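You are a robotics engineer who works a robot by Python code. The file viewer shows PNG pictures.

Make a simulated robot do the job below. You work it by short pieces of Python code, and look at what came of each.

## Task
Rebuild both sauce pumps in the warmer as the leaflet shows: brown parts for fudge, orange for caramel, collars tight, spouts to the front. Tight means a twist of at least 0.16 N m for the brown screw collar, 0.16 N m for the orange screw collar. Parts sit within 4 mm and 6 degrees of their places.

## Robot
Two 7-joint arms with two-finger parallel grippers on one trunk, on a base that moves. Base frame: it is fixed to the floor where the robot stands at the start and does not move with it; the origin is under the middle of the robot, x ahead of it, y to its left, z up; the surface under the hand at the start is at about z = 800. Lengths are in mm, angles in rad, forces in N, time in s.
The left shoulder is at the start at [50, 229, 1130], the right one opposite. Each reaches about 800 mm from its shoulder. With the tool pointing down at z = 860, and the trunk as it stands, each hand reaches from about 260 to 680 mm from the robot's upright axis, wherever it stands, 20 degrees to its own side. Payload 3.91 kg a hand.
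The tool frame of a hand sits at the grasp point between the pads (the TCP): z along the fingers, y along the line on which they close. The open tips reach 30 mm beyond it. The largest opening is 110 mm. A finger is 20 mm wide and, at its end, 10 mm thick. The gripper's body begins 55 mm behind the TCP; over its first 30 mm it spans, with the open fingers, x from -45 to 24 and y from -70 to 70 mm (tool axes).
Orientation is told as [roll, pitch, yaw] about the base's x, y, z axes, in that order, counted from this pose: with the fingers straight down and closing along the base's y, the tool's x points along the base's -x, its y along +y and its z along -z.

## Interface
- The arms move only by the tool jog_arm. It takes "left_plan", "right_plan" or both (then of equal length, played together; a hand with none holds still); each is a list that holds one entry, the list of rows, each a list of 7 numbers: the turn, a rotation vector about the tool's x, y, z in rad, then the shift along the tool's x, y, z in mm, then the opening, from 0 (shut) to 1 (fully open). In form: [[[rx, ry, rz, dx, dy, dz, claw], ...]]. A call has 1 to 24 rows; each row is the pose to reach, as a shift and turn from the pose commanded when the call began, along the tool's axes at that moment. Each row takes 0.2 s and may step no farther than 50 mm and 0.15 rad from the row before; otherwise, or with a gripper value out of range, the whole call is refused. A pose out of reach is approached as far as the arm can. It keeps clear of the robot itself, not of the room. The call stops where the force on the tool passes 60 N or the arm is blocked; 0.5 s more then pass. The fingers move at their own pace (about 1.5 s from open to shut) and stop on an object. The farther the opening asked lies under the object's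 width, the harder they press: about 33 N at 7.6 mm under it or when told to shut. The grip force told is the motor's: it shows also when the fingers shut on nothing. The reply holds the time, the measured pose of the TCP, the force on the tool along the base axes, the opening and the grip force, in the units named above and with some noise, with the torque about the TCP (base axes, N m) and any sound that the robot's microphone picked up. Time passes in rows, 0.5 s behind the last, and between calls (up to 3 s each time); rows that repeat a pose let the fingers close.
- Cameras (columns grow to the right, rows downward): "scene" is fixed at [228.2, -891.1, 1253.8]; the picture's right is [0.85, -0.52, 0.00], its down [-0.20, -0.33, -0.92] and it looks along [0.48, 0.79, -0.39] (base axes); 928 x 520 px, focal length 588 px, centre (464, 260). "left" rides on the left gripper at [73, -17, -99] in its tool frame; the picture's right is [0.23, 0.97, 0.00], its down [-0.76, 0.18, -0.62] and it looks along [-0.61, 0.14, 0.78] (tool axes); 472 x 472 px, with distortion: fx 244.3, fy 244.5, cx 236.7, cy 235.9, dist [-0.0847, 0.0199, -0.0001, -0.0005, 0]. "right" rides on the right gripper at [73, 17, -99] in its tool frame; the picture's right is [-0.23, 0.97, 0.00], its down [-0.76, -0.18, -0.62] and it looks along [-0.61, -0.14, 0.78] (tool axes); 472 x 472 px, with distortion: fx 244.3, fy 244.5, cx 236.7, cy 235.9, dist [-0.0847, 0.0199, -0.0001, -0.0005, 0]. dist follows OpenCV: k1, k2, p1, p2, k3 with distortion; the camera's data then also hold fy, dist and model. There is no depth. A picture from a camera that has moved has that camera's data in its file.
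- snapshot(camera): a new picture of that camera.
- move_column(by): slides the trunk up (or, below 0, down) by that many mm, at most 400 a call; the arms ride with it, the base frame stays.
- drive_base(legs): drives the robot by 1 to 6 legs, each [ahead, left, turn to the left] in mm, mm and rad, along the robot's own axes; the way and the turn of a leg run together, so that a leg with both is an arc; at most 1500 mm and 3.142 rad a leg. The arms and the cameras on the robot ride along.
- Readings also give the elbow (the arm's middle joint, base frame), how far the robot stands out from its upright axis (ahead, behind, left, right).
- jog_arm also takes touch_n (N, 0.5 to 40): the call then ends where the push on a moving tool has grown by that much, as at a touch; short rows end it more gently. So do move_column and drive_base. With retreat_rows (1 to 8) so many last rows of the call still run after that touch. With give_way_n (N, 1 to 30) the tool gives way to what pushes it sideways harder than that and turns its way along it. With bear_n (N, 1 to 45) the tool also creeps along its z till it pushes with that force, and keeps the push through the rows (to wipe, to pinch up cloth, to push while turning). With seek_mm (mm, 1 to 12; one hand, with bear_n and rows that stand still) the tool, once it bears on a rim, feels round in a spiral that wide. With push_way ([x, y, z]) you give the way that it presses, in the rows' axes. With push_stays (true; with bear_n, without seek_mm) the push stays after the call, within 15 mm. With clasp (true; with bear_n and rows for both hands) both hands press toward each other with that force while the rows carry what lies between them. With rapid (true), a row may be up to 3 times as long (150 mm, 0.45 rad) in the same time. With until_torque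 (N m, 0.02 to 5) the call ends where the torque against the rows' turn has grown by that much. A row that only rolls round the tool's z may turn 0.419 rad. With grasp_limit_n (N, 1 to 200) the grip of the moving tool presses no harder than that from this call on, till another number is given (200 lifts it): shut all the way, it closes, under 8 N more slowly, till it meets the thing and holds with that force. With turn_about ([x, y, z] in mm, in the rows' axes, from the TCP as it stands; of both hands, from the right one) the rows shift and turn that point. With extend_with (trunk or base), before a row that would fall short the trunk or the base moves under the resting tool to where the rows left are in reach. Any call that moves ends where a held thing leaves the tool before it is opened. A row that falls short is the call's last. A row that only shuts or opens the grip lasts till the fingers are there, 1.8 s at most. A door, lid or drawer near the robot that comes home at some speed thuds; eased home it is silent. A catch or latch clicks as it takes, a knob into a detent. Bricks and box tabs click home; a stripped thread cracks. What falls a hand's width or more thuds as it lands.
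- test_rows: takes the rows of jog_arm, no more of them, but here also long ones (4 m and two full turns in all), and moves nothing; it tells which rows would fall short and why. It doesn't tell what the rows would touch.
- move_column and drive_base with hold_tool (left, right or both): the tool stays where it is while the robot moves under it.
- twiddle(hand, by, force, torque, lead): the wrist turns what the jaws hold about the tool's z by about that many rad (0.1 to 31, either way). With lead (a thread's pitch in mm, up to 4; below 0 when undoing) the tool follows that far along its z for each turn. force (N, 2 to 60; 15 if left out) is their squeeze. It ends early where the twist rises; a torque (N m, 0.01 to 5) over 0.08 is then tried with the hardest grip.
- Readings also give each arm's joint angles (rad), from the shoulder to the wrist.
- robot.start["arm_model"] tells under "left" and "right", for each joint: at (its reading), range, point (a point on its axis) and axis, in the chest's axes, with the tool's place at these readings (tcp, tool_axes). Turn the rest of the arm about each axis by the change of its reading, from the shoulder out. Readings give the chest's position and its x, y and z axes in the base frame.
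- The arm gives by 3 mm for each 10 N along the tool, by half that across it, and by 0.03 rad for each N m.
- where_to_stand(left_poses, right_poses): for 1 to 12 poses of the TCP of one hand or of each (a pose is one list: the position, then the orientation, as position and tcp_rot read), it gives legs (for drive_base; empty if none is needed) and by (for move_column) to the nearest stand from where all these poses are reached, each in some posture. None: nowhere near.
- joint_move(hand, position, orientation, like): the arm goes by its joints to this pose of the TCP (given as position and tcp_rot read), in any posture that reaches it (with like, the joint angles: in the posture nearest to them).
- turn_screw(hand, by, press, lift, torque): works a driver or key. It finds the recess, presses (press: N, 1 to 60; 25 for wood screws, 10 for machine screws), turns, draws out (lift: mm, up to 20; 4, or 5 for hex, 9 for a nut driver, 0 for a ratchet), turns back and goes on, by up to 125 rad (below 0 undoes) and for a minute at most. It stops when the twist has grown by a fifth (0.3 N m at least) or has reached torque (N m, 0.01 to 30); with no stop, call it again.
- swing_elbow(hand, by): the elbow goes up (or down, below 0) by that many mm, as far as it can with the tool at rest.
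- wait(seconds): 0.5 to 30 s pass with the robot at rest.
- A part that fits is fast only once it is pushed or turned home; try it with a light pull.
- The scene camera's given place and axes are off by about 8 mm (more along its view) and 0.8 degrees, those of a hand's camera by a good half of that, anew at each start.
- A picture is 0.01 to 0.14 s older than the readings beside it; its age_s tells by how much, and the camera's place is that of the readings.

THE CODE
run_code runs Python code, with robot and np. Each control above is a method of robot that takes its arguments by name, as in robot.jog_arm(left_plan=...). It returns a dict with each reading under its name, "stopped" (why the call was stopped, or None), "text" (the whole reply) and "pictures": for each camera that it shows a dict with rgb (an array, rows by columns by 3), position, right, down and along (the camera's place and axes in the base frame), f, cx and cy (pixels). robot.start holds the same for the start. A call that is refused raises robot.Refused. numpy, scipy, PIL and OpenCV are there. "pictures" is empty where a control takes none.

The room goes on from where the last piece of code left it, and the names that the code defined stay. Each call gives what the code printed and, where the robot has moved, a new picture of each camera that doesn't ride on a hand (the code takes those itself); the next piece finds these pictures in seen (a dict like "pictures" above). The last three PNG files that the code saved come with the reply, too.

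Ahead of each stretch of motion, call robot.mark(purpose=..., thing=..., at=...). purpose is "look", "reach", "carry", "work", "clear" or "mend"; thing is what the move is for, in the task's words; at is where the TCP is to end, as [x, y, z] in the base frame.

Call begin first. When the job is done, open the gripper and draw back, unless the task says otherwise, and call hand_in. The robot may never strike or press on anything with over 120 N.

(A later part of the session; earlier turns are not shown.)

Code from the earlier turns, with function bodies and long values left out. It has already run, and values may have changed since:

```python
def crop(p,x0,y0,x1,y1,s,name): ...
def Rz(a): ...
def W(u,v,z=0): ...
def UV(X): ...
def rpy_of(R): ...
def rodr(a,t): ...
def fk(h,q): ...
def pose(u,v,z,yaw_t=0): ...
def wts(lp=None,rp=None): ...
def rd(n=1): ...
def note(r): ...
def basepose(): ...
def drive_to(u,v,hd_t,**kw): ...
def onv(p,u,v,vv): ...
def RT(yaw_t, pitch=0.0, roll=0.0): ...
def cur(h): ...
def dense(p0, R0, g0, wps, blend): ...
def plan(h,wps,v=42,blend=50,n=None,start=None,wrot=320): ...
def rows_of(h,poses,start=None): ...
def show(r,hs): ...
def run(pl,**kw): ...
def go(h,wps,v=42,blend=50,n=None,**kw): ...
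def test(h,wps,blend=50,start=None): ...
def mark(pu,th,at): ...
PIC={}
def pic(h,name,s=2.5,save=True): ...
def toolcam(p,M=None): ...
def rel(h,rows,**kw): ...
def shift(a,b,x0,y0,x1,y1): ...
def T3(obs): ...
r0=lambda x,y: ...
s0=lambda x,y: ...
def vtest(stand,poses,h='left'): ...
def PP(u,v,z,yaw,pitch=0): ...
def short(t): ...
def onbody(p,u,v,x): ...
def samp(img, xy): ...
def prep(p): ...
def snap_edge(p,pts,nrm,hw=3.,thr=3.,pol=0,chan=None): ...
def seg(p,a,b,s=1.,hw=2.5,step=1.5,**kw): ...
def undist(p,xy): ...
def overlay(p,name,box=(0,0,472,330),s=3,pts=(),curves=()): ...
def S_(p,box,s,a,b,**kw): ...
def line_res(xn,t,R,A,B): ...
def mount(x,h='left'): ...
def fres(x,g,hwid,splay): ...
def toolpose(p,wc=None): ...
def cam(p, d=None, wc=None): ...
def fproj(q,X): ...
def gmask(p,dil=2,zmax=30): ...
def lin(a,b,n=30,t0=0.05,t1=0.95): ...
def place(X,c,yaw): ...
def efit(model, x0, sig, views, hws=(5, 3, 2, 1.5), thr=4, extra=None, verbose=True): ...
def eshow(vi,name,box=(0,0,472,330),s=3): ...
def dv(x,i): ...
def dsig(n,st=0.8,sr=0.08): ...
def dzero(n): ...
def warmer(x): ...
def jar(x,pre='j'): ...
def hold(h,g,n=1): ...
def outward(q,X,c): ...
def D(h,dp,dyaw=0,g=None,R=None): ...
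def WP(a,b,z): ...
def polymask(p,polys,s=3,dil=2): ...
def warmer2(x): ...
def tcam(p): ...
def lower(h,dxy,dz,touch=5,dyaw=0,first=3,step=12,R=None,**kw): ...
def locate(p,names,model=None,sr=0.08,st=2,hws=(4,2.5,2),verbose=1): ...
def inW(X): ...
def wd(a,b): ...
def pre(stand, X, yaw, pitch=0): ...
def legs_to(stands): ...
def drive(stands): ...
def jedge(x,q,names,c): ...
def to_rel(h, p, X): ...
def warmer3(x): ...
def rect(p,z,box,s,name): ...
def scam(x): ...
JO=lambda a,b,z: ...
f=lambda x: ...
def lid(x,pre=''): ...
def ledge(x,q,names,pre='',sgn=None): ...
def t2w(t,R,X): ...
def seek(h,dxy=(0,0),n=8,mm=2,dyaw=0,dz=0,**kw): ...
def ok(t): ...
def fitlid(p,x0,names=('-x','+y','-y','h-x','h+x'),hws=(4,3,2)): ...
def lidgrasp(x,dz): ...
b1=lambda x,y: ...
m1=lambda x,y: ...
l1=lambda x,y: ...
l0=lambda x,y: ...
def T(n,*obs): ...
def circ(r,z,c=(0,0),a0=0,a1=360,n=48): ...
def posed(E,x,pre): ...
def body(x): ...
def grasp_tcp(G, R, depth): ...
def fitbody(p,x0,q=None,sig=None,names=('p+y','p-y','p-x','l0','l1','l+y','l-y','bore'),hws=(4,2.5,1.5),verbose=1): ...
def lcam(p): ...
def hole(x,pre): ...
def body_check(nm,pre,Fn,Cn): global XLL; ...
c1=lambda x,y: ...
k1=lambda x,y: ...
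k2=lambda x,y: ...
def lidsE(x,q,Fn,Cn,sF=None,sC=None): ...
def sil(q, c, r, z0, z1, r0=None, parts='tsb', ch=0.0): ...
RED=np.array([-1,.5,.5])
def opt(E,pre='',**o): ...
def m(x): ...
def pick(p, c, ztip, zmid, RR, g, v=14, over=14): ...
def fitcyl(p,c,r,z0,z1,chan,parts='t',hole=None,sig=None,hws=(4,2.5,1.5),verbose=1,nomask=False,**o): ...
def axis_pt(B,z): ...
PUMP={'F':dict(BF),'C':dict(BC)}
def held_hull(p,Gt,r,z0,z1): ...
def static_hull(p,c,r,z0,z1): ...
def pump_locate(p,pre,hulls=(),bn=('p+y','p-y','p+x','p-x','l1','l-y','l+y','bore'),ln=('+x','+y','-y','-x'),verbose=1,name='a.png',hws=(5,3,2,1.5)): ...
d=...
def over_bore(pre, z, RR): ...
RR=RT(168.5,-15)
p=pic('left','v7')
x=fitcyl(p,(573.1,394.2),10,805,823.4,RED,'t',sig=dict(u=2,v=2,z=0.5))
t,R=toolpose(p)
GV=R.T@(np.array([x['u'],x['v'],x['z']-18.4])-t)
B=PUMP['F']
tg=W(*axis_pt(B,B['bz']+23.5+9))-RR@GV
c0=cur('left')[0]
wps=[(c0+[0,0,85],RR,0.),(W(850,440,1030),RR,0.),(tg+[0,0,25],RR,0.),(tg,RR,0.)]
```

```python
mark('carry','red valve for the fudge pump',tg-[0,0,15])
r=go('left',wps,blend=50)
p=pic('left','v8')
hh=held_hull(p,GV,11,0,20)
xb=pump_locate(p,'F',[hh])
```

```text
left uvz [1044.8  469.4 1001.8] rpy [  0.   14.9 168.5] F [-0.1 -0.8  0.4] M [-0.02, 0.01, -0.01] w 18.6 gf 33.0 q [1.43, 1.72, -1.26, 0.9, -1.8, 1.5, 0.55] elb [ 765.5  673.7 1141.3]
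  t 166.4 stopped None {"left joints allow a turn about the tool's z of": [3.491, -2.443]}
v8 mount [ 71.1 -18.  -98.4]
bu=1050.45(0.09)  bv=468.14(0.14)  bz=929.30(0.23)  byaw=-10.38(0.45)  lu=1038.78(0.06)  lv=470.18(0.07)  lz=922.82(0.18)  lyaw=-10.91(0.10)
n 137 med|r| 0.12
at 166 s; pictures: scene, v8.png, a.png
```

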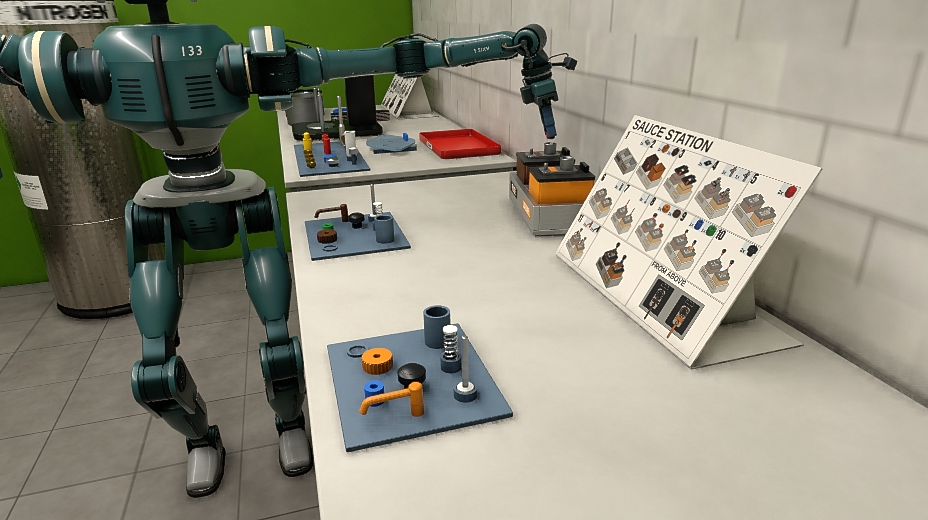

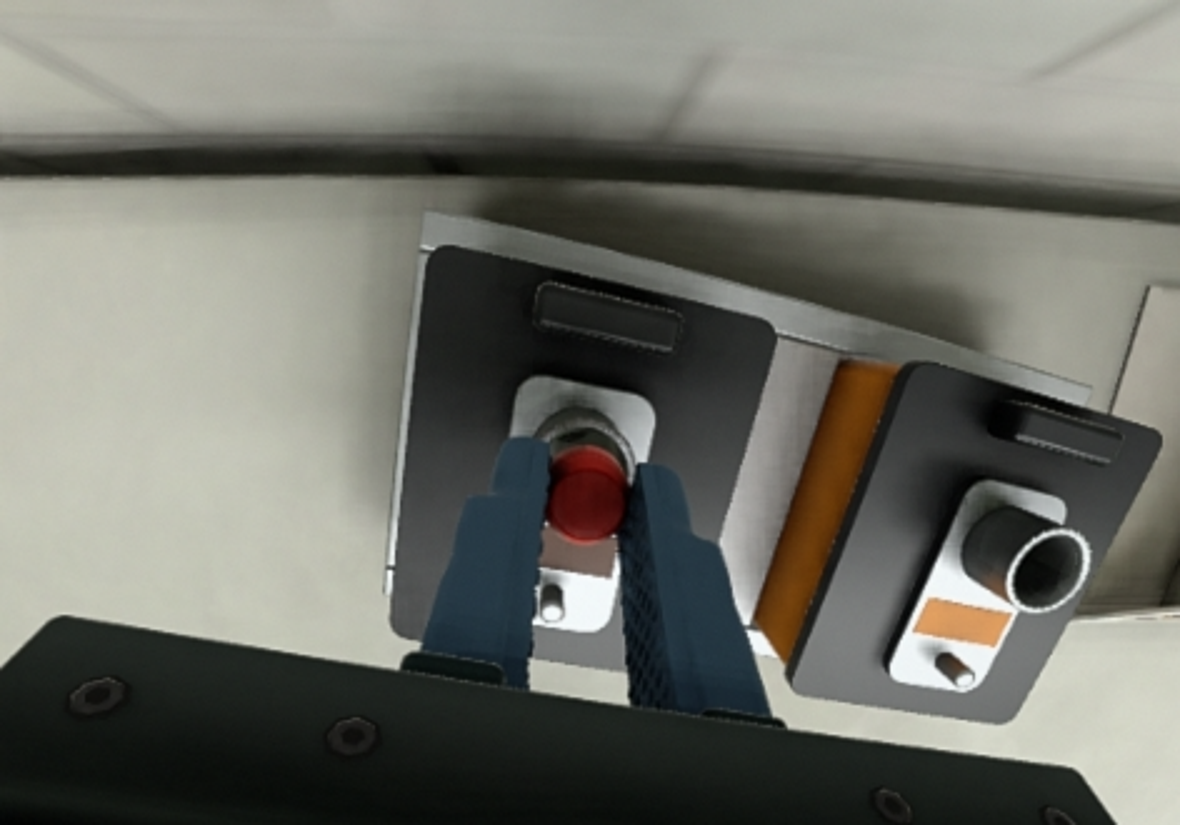

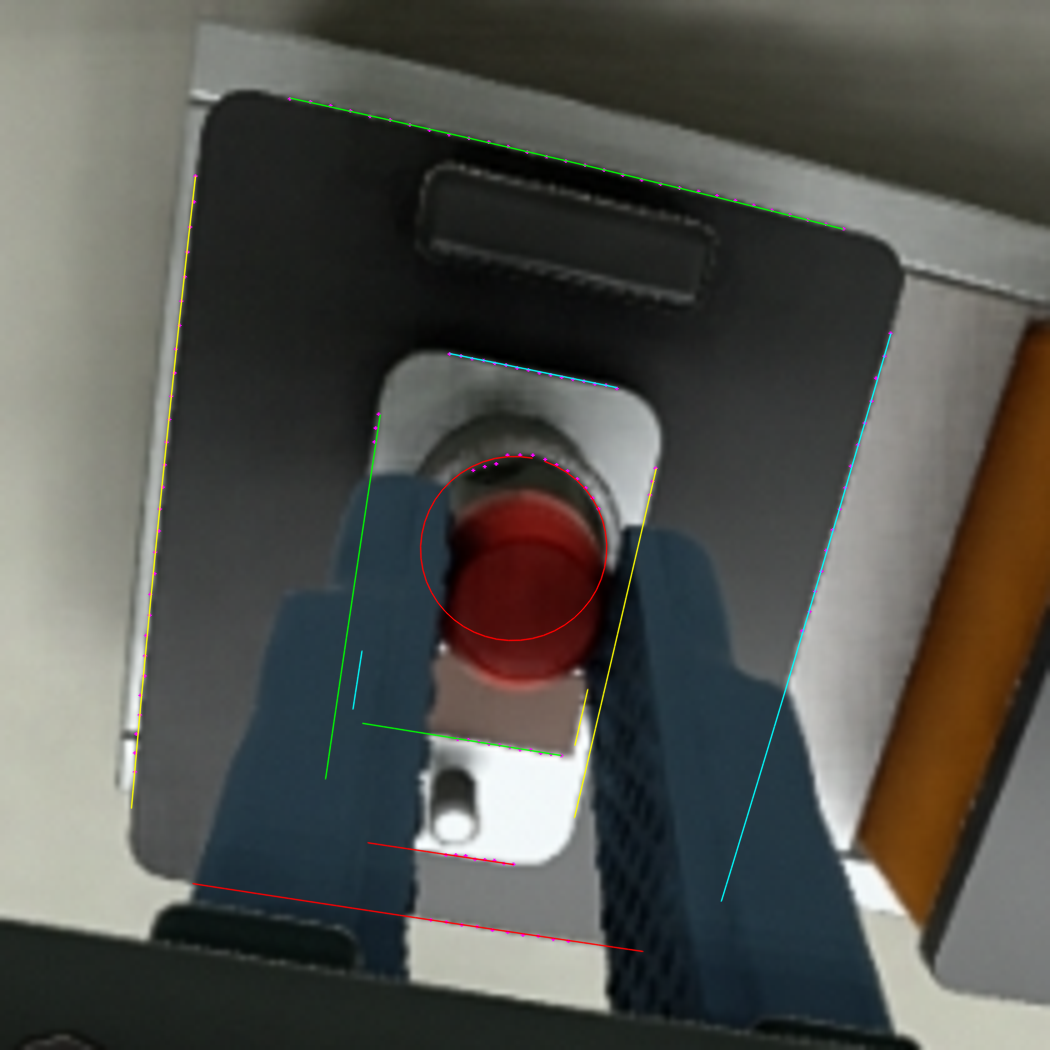

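```python
t,R=toolpose(p);c=t+R@GV;print('foot by GV',c)
x=fitcyl(p,c[:2],10,c[2],c[2]+18.4,RED,'t',sig=dict(u=2,v=2,z=0.3),nomask=False)
foot=np.array([x['u'],x['v'],x['z']-18.4])
d=axis_pt(xb,xb['bz']+23.5)-foot;print(foot,d)
eshow(0,'a.png',(190,150,280,240),10)
```

```text
foot by GV [1050.7  468.1  962. ]
Traceback (most recent call last):
  File "code100", line 2, in <module>
    x=fitcyl(p,c[:2],10,c[2],c[2]+18.4,RED,'t',sig=dict(u=2,v=2,z=0.3),nomask=False)
  File "code85", line 18, in fitcyl
    return efit(m,dict(u=c[0],v=c[1],z=z1,r=r),sig or dict(u=2,v=2,z=1),[p],hws=hws,verbose=verbose)
  File "code26", line 59, in efit
    s=least_squares(res,[x[k] for k in keys],max_nfev=25); x.update(zip(keys,s.x))
  File "code26", line 57, in res
    r=np.concatenate(out); r=np.sign(r)*np.sqrt(np.log1p(r*r))
ValueError: need at least one array to concatenate
at 166 s; pictures: none, as the robot has not moved
```

```python
d=axis_pt(xb,xb['bz']+23.5)-c;print(d)
r=lower('left',d[:2],-d[2]+6,touch=4)
p=pic('left','v9')
```

```text
[-0.3  0.1 -9.2]
left uvz [1044.8  469.8  987.5] rpy [ -0.1  14.9 168.4] F [0.  0.2 0. ] M [-0.0, -0.02, 0.01] w 18.6 gf 33.4 q [1.41, 1.72, -1.31, 0.9, -1.75, 1.44, 0.56] elb [ 765.5  670.9 1141. ]
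  t 167.4 stopped None {"left joints allow a turn about the tool's z of": [3.491, -2.443]}
v9 mount [ 72.1 -16.3 -97.5]
at 167 s; pictures: scene, v9.png
```

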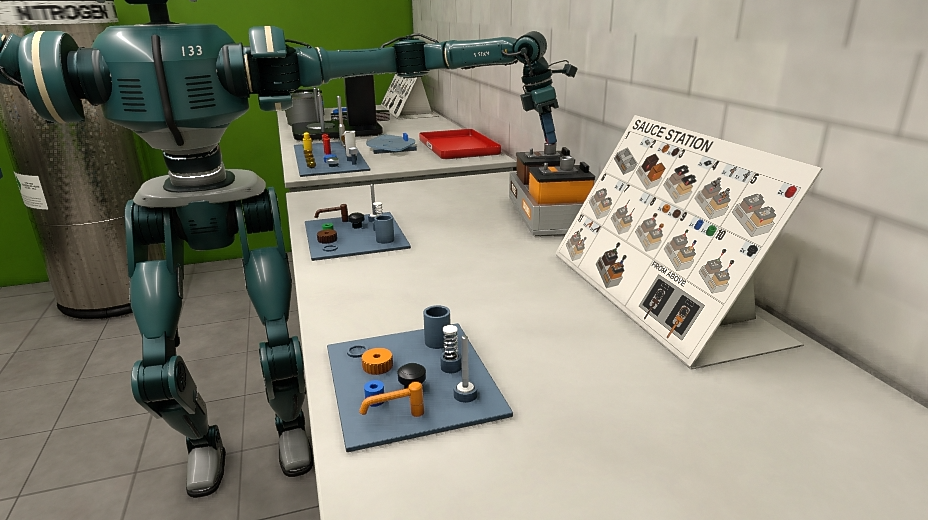

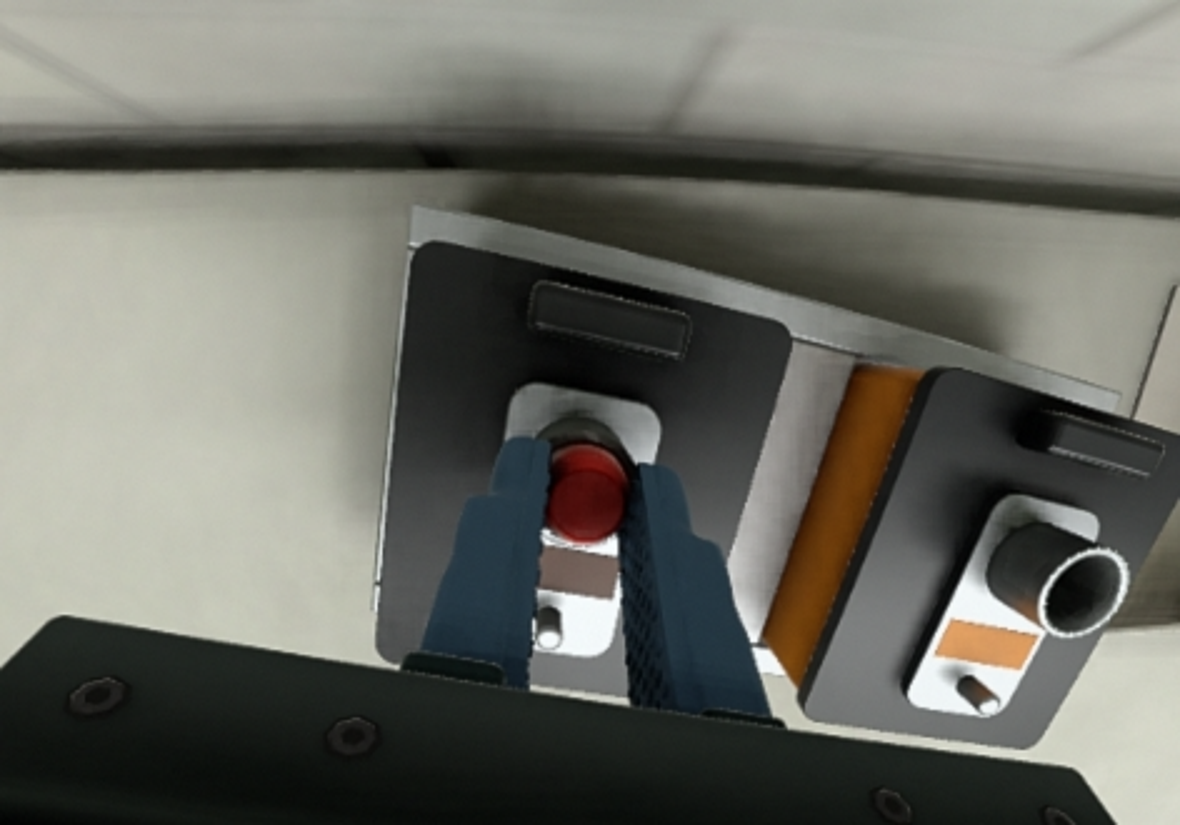

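```python
c0,_=cur('left')
mark('clear','red valve for the fudge pump',c0)
r=run({'left':[(c0,RR,0.3)]})
print(r['text'][-400:])
p=pic('left','v10',save=False);crop(p,150,120,320,290,5,'a.png')
```

```text
left uvz [1044.9  470.   987.5] rpy [ -0.1  14.9 168.5] F [-0.2 -0.8  1. ] M [-0.02, -0.0, 0.02] w 33.5 gf 0.0 q [1.41, 1.72, -1.31, 0.9, -1.75, 1.44, 0.56] elb [ 765.5  670.9 1141. ]
  t 167.9 stopped None {"left joints allow a turn about the tool's z of": [3.491, -2.443], 'heard': 'thud'}
8, 0.415, 2.072, -1.037, 1.253, -2.463]
right_elbow: [-97.8, 600.9, 1310.8]
left joints allow a turn about the tool's z of: [3.491, -2.443]
trunk travel left (down, up): [-352.0, 151.0]
robot x, y, heading: [393.4, 616.7, -1.827]
stands out: [423.0, 295.0, 887.0, 543.0]
chest position: [393.0, 619.3, 1132.4]
chest axes: [[-0.2533, -0.9674, 0.0], [0.9674, -0.2533, 0.0], [0.0, 0.0, 1.0]]
heard: thud
v10 mount [ 72.2 -16.1 -97.5]
at 168 s; pictures: scene, a.png
```

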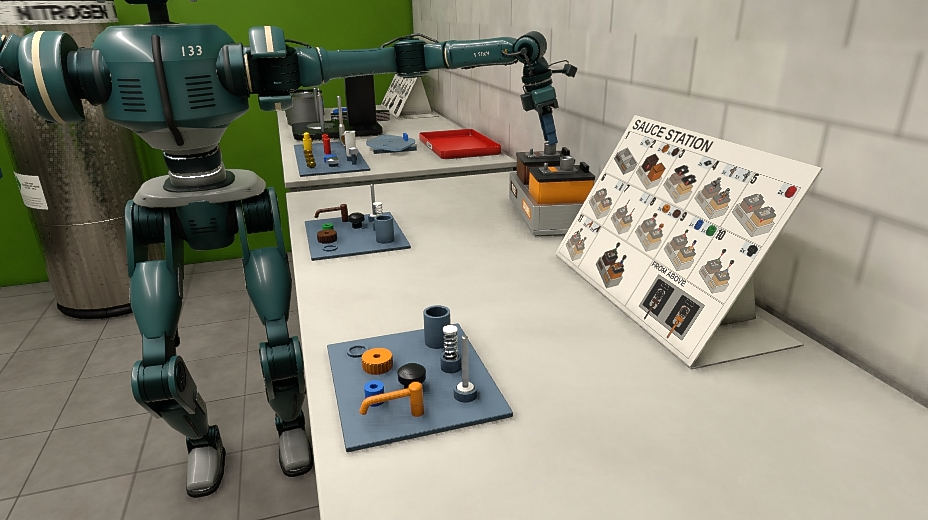

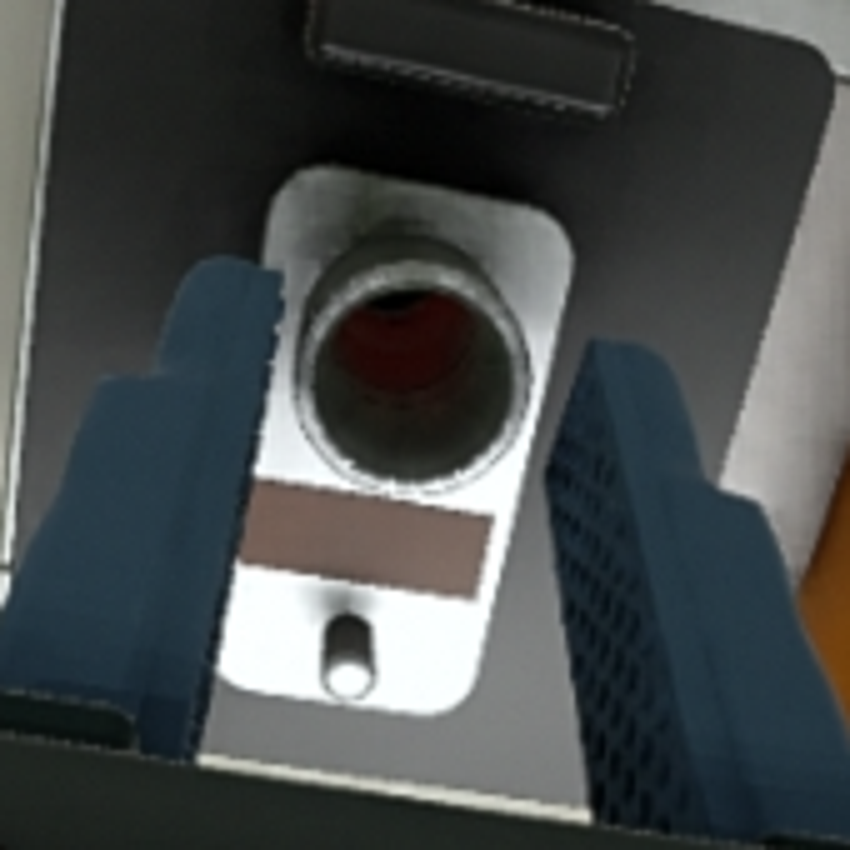

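```python
def fit2(ps,c,r,z,chan=None,sig=None,hws=(4,2.5,1.5),h=5,parts='t',hole=None,**o):
    def m(x):
        out=[]
        for p in ps:
            q=cam(p);E=opt(sil(q,(x['u'],x['v']),x['r'],x['z']-h,x['z'],parts=parts),chan=chan,**o) if parts else {}
            if hole: E['h']=(circ(x['hr'],x['z'],(x['u'],x['v']),n=24),dict(pol=1))
            out.append((q,E))
        return out
    return efit(m,dict(u=c[0],v=c[1],z=z,r=r,hr=hole or 0),sig or dict(u=3,v=3,z=3,r=1,hr=1 if hole else 0),ps,hws=hws)
xs=fit2([PIC['v6'],PIC['v7']],(620.8,413.7),9.65,865.7)
for k in ('v6','v7'): fitcyl(PIC[k],(620.8,413.7),9.65,860,865.7,None,'t',sig=dict(u=3,v=3,r=1))
dirz=UV(RR[:,2]);ztip,zmid=848,857
tgs=W(*grasp_tcp((620.8,413.9,zmid),RR,30-(zmid-ztip)/(-dirz[2])));print(UV(tgs))
c0,_=cur('left')
wps=[(c0+[0,0,35],RR,0.3),(W(850,440,1020),RR,0.32),(tgs+[0,0,60],RR,0.32),(tgs,RR,0.32)]
test('left',wps,blend=40)
```

```text
u=620.80(0.08)  v=413.73(0.07)  z=863.03(0.57)  r=9.91(0.06)
n 80 med|r| 0.09
u=620.79(0.08)  v=413.67(0.08)  r=9.65(0.06)
n 40 med|r| 0.05
u=620.41(0.04)  v=413.38(0.04)  r=9.65(0.03)
n 40 med|r| 0.04
[615.6 415.  877. ]
15 every row is in reach
at 168 s; pictures: scene
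```

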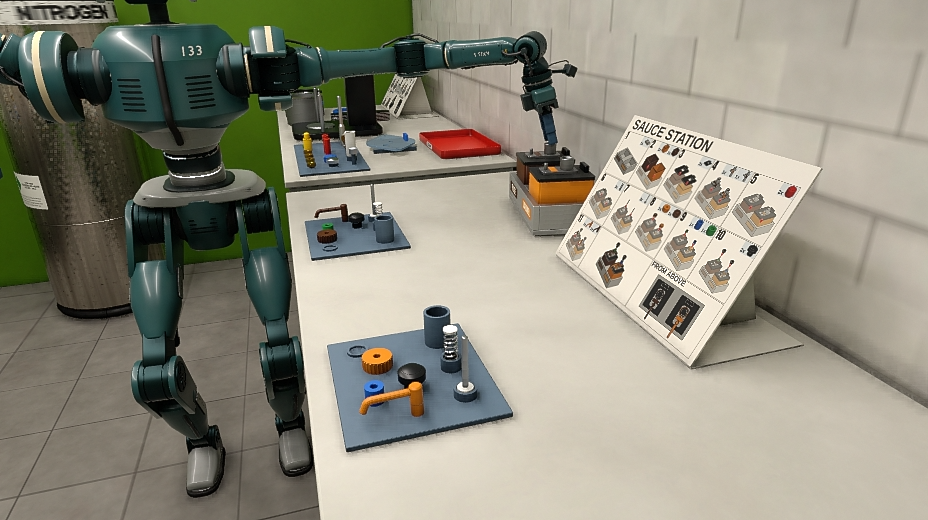

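```python
mark('reach','spring for the fudge pump',tgs)
wps=[(c0+[0,0,35],RR,0.3),(W(850,440,1020),RR,0.32),(tgs+[0,0,70],RR,0.32),(tgs,RR,0.32)]
ps=plan('left',wps,42,40)
r=run({'left':ps+[(tgs,RR,0.32),(tgs,RR,0.0)]})
p=pic('left','s1')
```

```text
left uvz [615.1 413.1 873.1] rpy [ -0.1  15.4 168.5] F [0.1 1.1 0.4] M [0.02, -0.06, 0.04] w 17.4 gf 33.1 q [1.23, 1.61, -1.56, 2.4, -2.03, 1.5, 2.23] elb [ 768.9  638.3 1132. ]
  t 172.0 stopped None {'left_mean force': [0.18, 0.17, -0.2], 'right_mean force': [-0.15, 0.1, 0.27], "left joints allow a turn about the tool's z of": [5.236, -0.698]}
s1 mount [ 74.5 -17.5 -97.6]
at 172 s; pictures: scene, s1.png
```

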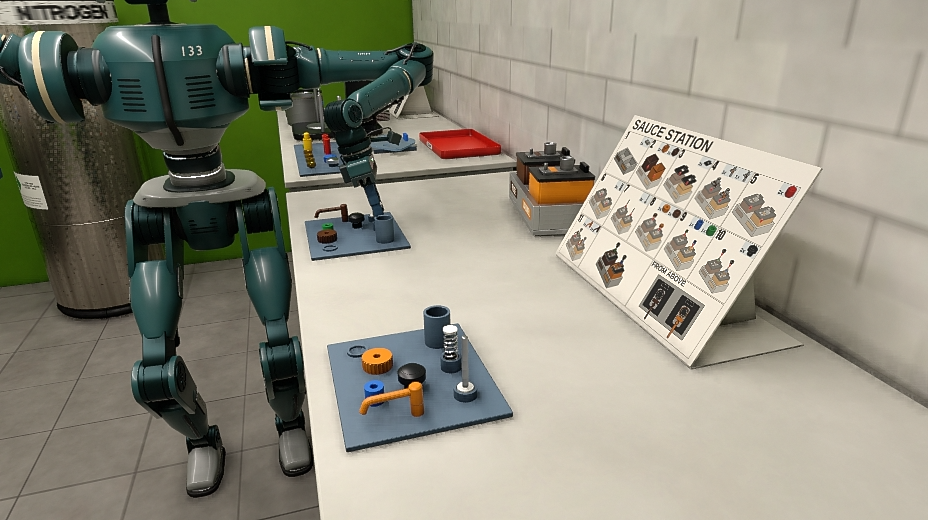

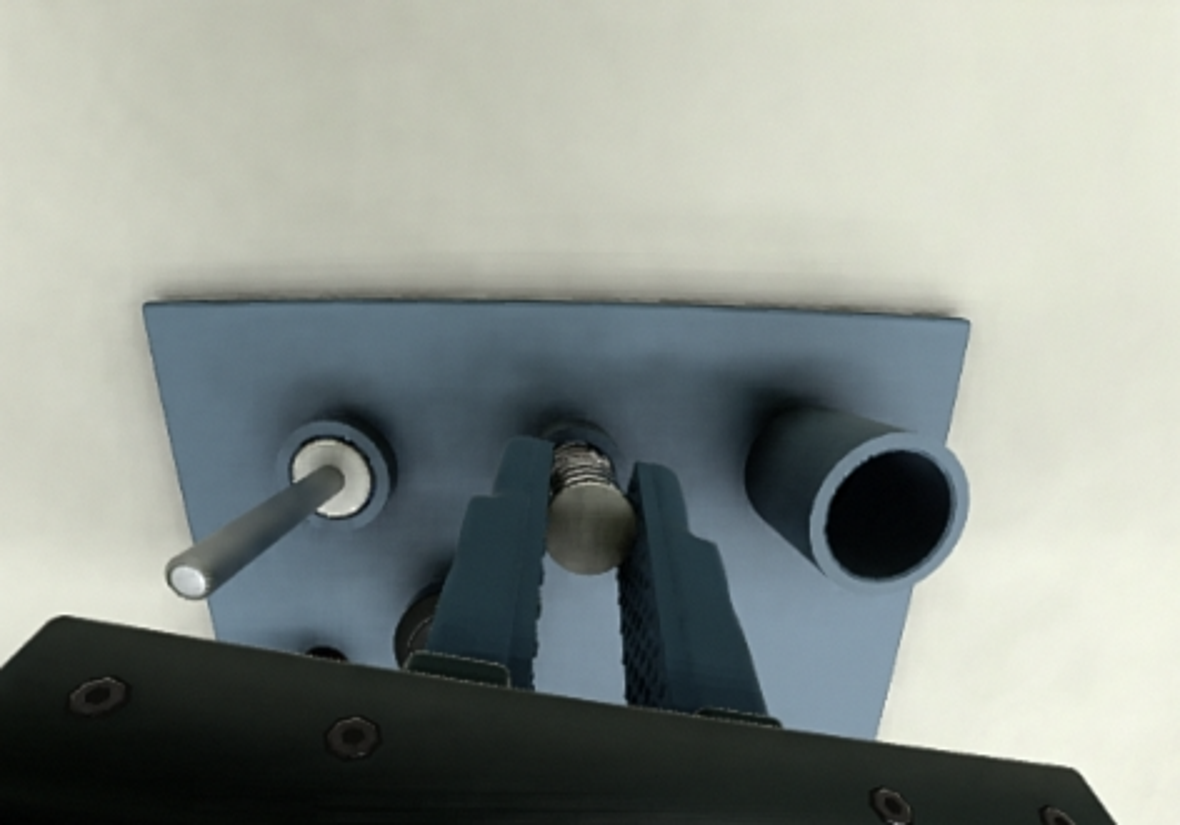

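```python
x=fitcyl(p,(620.8,413),9.65,860,865.7,None,'',sig=dict(u=3,v=3,z=0.3)) if False else None
def capfit(p,c,r,z,name='a.png',sig=None,**o):
    def m(x):
        q=cam(p);return [(q,{'t':(circ(x['r'],x['z'],(x['u'],x['v']),n=60),dict(o))})]
    x=efit(m,dict(u=c[0],v=c[1],z=z,r=r),sig or dict(u=2,v=2,z=0.3),[p],hws=(4,2.5,1.5))
    if name: eshow(0,name,(185,150,285,250),9)
    return x
x=capfit(p,(620.8,413),9.65,865.7)
# holder of the plunger, as a reference for this picture's frame
xp={}
for k in ('v6','v7','s1'):
    xp[k]=capfit(PIC[k],(621.4,478.0),11,820,name='b.png' if k=='s1' else None,sig=dict(u=3,v=3,r=1),pol=-1)
eshow(0,'b.png',(50,140,180,260),7)
```

```text
u=620.78(0.13)  v=412.13(0.20)  z=865.93(0.29)
n 22 med|r| 0.35
u=620.82(0.07)  v=478.90(0.09)  r=10.30(0.06)
n 54 med|r| 0.07
u=620.47(0.04)  v=478.44(0.05)  r=10.33(0.04)
n 52 med|r| 0.08
u=621.25(0.07)  v=478.43(0.07)  r=10.32(0.05)
n 52 med|r| 0.07
at 172 s; pictures: a.png, b.png
```

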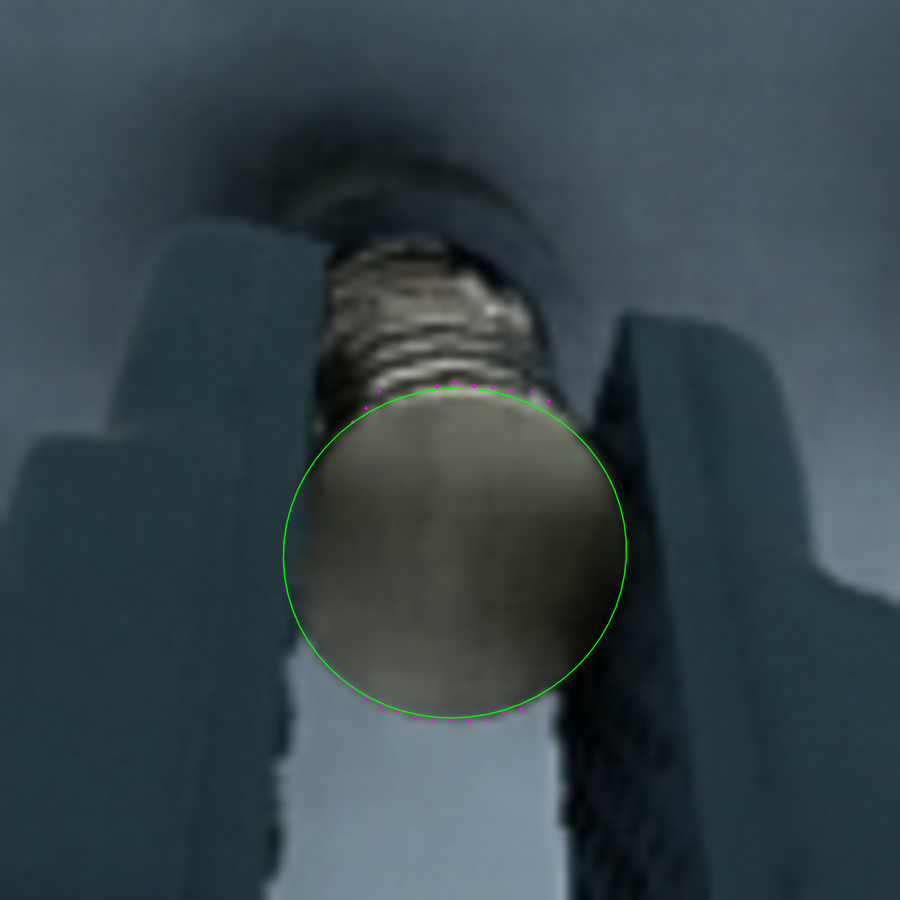

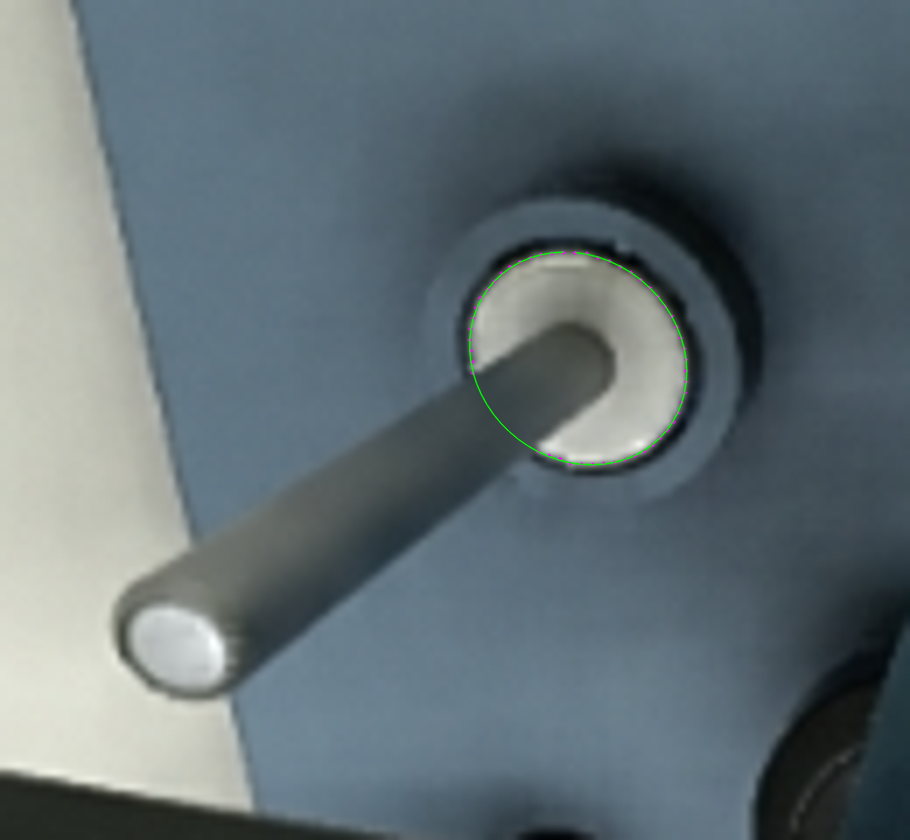

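```python
t,R=toolpose(p);GS=R.T@(np.array([620.9,412.4,805])-t);print(GS)
B=PUMP['F'];tg=W(*axis_pt(B,B['bz']+23.5+10))-RR@GS;print(UV(tg))
c0=cur('left')[0]
wps=[(c0+[0,0,75],RR,0.),(W(850,440,1045),RR,0.),(tg+[0,0,22],RR,0.),(tg,RR,0.)]
r=test('left',wps,blend=40)
if r['text'].startswith('every'):
    mark('carry','spring for the fudge pump',tg-[0,0,45])
    r=go('left',wps,blend=40)
    p=pic('left','s2')
    hh=held_hull(p,GS,10.5,0,61)
    xb=pump_locate(p,'F',[hh])
```

```text
[-13.1  -0.1  66.6]
[1045.6  469.3 1031.1]
15 every row is in reach
left uvz [1045.7  470.8 1031.7] rpy [  0.1  15.  168.4] F [ 0.6 -0.7 -0.9] M [-0.02, 0.01, 0.0] w 17.4 gf 33.1 q [1.4, 1.68, -1.07, 0.85, -1.9, 1.6, 0.5] elb [ 765.4  661.2 1144.7]
  t 175.5 stopped None {"left joints allow a turn about the tool's z of": [3.491, -2.443]}
s2 mount [ 73.3 -17.3 -98.2]
bu=1050.37(0.08)  bv=467.98(0.11)  bz=929.88(0.28)  byaw=-10.39(0.52)  lu=1038.69(0.07)  lv=470.05(0.07)  lz=923.43(0.23)  lyaw=-10.94(0.12)
n 136 med|r| 0.11
at 175 s; pictures: scene, s2.png, a.png
```

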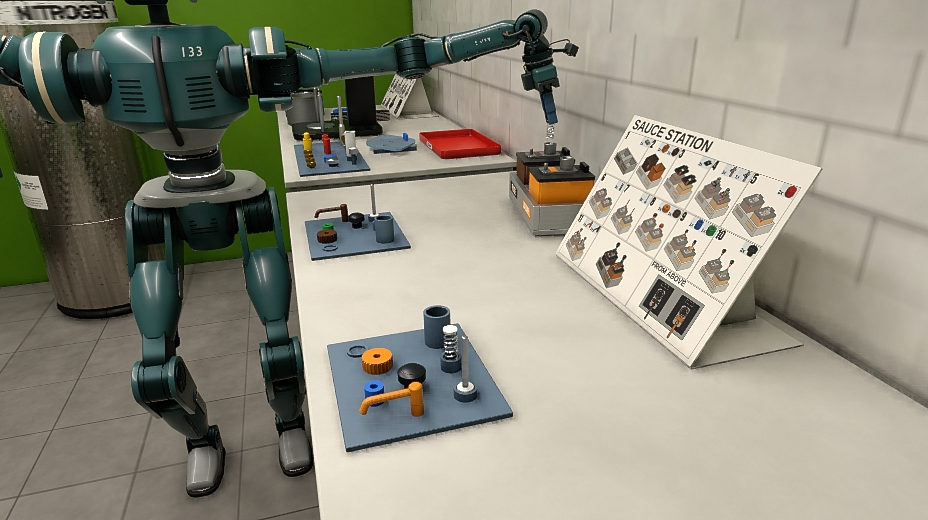

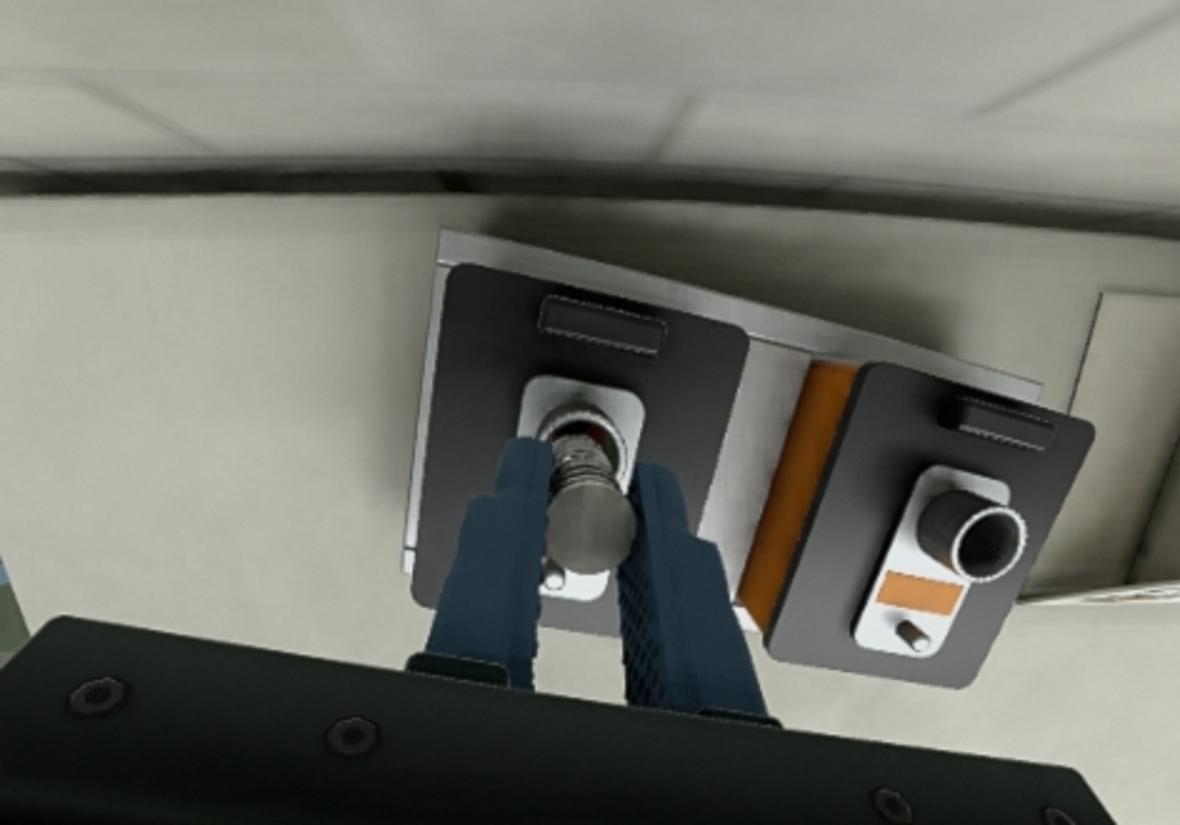

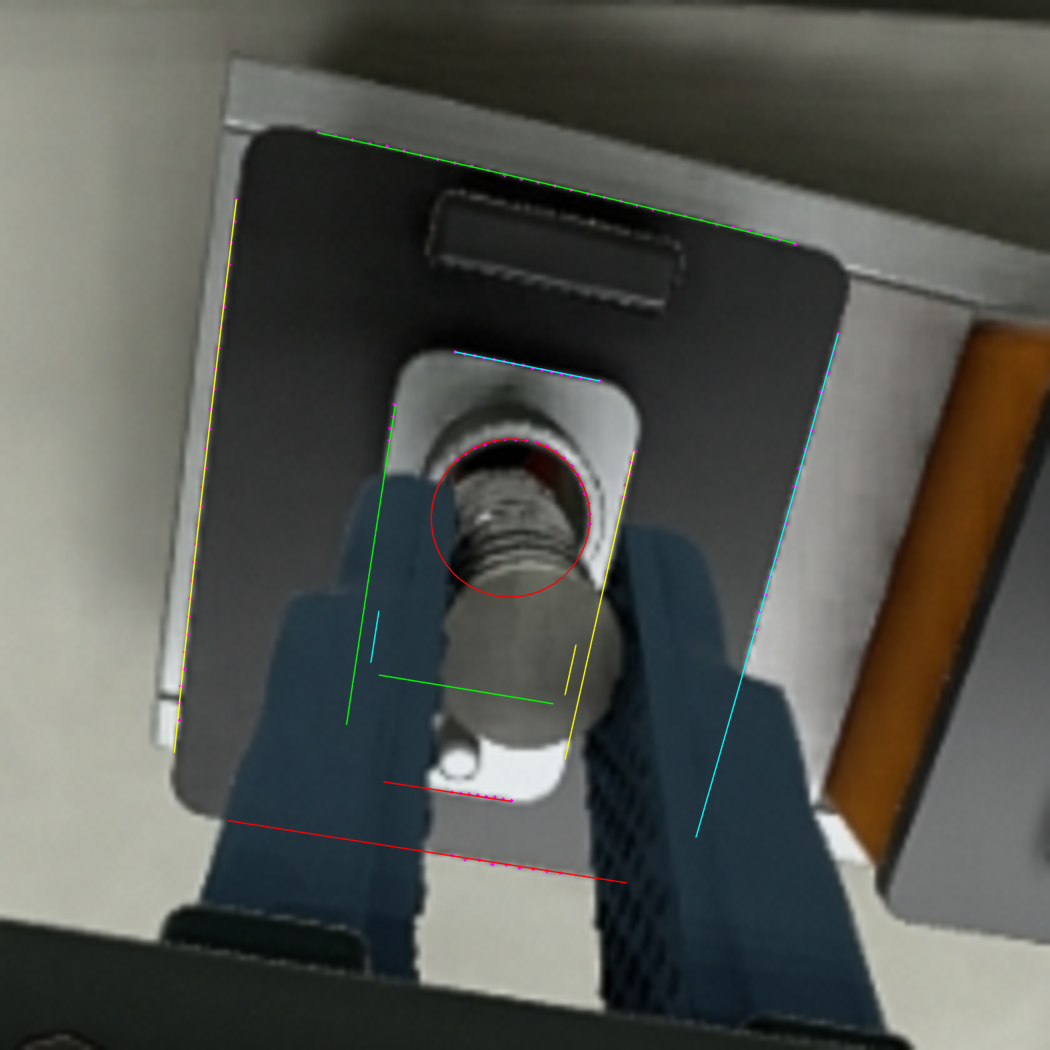

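```python
t,R=toolpose(p);c=t+R@GS;d=axis_pt(xb,xb['bz']+23.5)-c;print(c,d)
r=lower('left',d[:2],-d[2]+31,touch=4)
if not r['stopped']:
    c0,_=cur('left');mark('clear','spring for the fudge pump',c0)
    r=run({'left':[(c0,RR,0.3)]})
p=pic('left','s3',save=False);crop(p,150,120,320,290,5,'a.png')
```

```text
[1050.2  470.   963.7] [  0.2  -2.1 -10.4]
left uvz [1046.5  467.6  989.2] rpy [  0.1  15.  168.4] F [ 0.2  0.7 -0.4] M [0.0, 0.0, 0.0] w 17.4 gf 33.5 q [1.33, 1.71, -1.23, 0.88, -1.74, 1.45, 0.55] elb [ 764.3  667.4 1144.1]
  t 177.7 stopped None {"left joints allow a turn about the tool's z of": [3.491, -2.443]}
left uvz [1046.5  467.6  989.2] rpy [  0.2  15.  168.4] F [-0.9 -0.2  0.2] M [-0.02, -0.01, 0.01] w 33.3 gf 0.0 q [1.33, 1.71, -1.23, 0.88, -1.74, 1.45, 0.55] elb [ 764.3  667.4 1144.1]
  t 178.3 stopped None {"left joints allow a turn about the tool's z of": [3.491, -2.443]}
s3 mount [ 73.4 -16.9 -97.5]
at 178 s; pictures: scene, a.png
```

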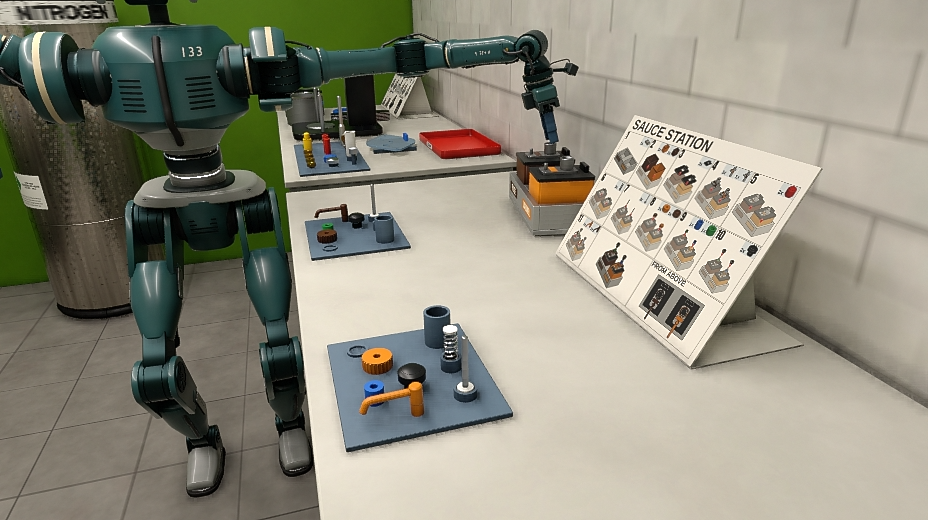

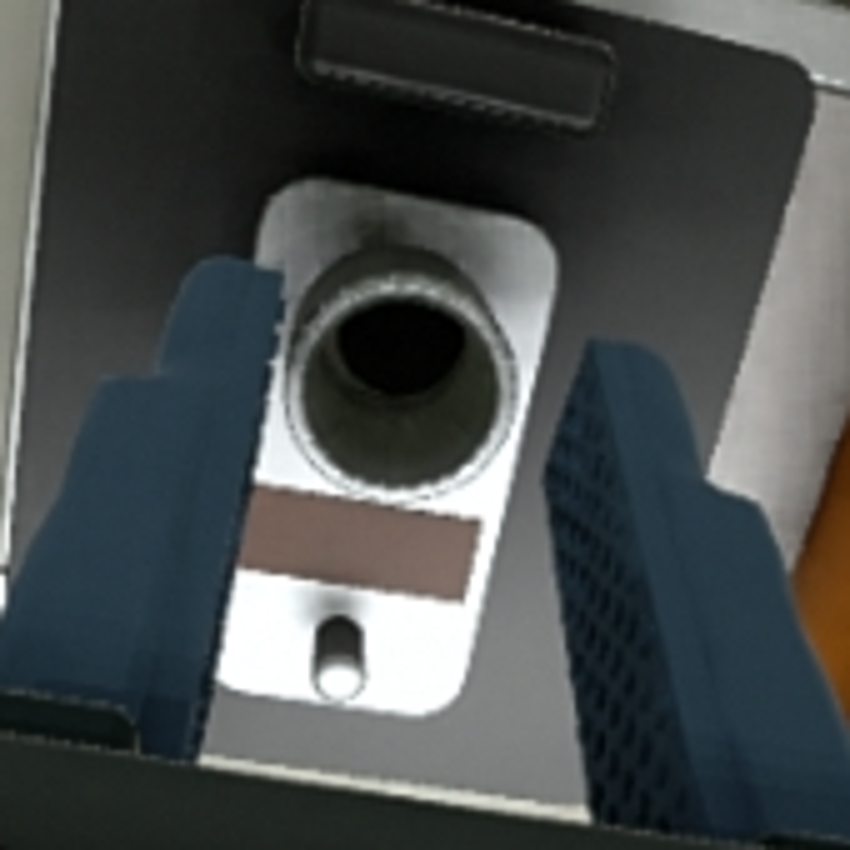

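```python
xb=pump_locate(p,'F',[],name=None)
x=capfit(p,(xb['bu'],xb['bv']),9.65,918,sig=dict(u=1,v=1,z=10),pol=1,thr=1.5)
SA=(224,235,-90)
hv=grasp_tcp((620.4,-157.2,888),RR,30);print(hv)
p1,R1=pre(SA,hv,168.5,-15);print(UV(p1))
c0,_=cur('left')
wps=[(c0+[0,0,35],RR,0.3),(W(850,400,1020),RR,0.32),(p1,R1,0.32)]
r=test('left',wps,blend=60)
```

```text
bu=1050.53(0.07)  bv=467.91(0.06)  bz=929.04(0.19)  byaw=-10.54(0.16)  lu=1038.90(0.06)  lv=469.95(0.08)  lz=922.57(0.19)  lyaw=-10.95(0.12)
n 192 med|r| 0.1
u=1050.89(0.54)  v=466.39(0.13)  z=917.69(1.94)
n 37 med|r| 0.13
[ 612.8 -155.7  917. ]
[614.8 304.3 917. ]
14 every row is in reach
at 178 s; pictures: scene, a.png
```

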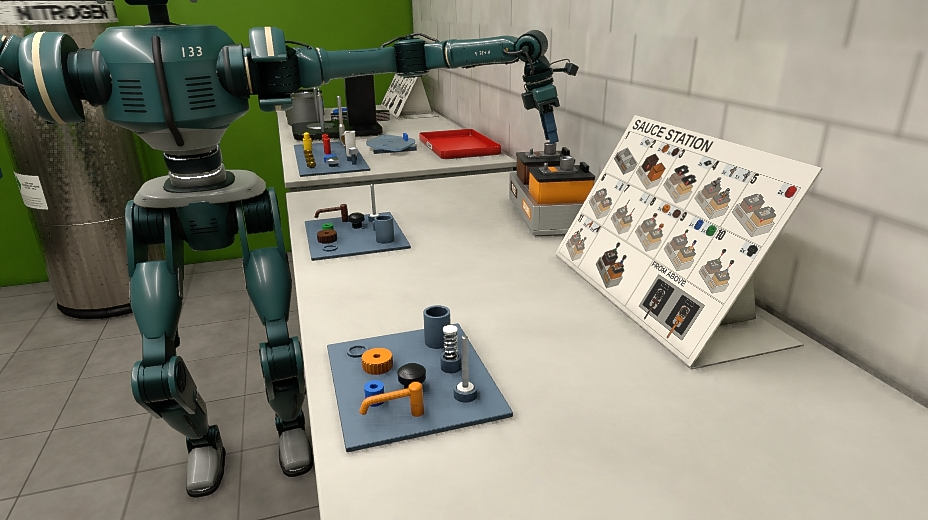

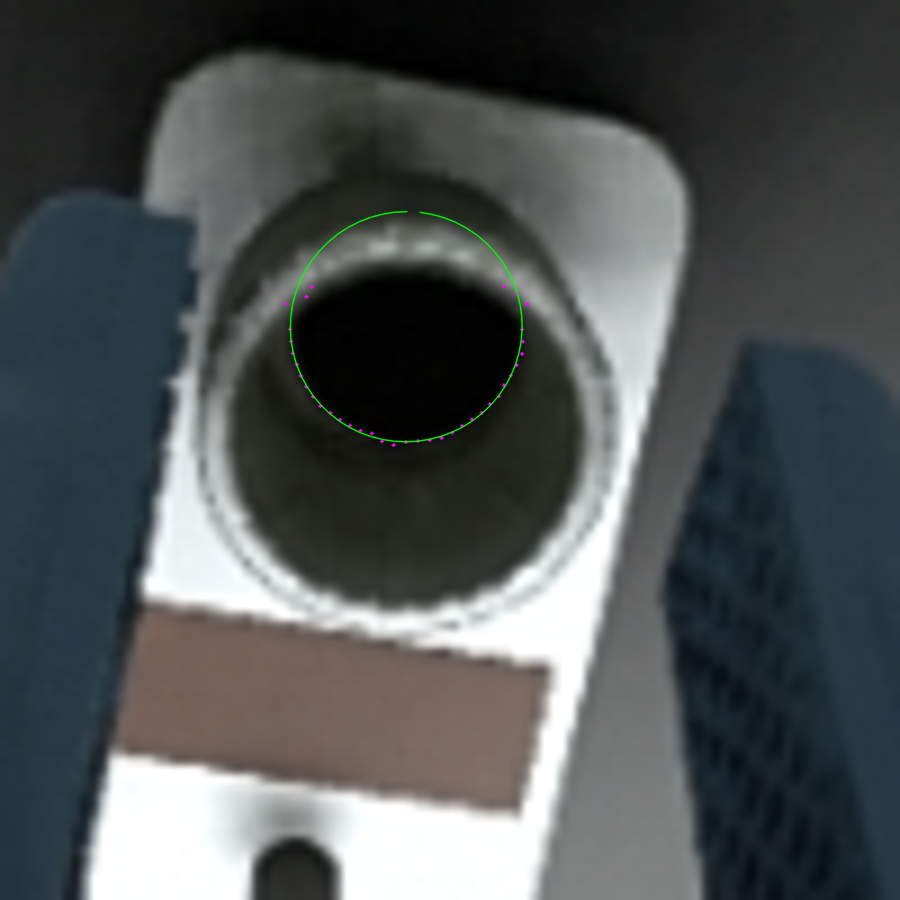

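```python
mark('reach','spring for the caramel pump',W(hv[0],hv[1],877))
r=go('left',wps,blend=60)
if not r['stopped']:
    r=drive([SA])
    p=pic('left','s4')
    x=capfit(p,(620.4,-157.2),9.65,865.7,sig=dict(u=3,v=3,z=1))
```

```text
left uvz [616.5 304.4 916.8] rpy [ -0.2  15.2 168.4] F [-0.2 -1.2 -0.6] M [0.02, 0.01, 0.02] w 34.3 gf 0.2 q [1.28, 1.32, -1.37, 2.04, -1.9, 1.67, 2.09] elb [ 752.5  551.9 1114.5]
  t 182.1 stopped None {"left joints allow a turn about the tool's z of": [5.061, -0.873]}
legs [[463.19, -3.02, 0.01]] stand [ 226.4  229.9 1136. ] -89.3
left uvz [ 620.8 -156.2  915.2] rpy [ -0.4  15.2 169.3] F [-0.1 -0.8 -0.9] M [0.03, -0.02, -0.01] w 34.3 gf 0.0 q [1.28, 1.32, -1.37, 2.05, -1.9, 1.67, 2.09] elb [ 753.8   95.3 1112.6]
  t 185.1 stopped None {}
s4 mount [ 74.5 -16.4 -98.4]
u=619.56(0.18)  v=-157.10(0.07)  z=865.40(0.62)
n 60 med|r| 0.12
at 185 s; pictures: scene, s4.png, a.png
```

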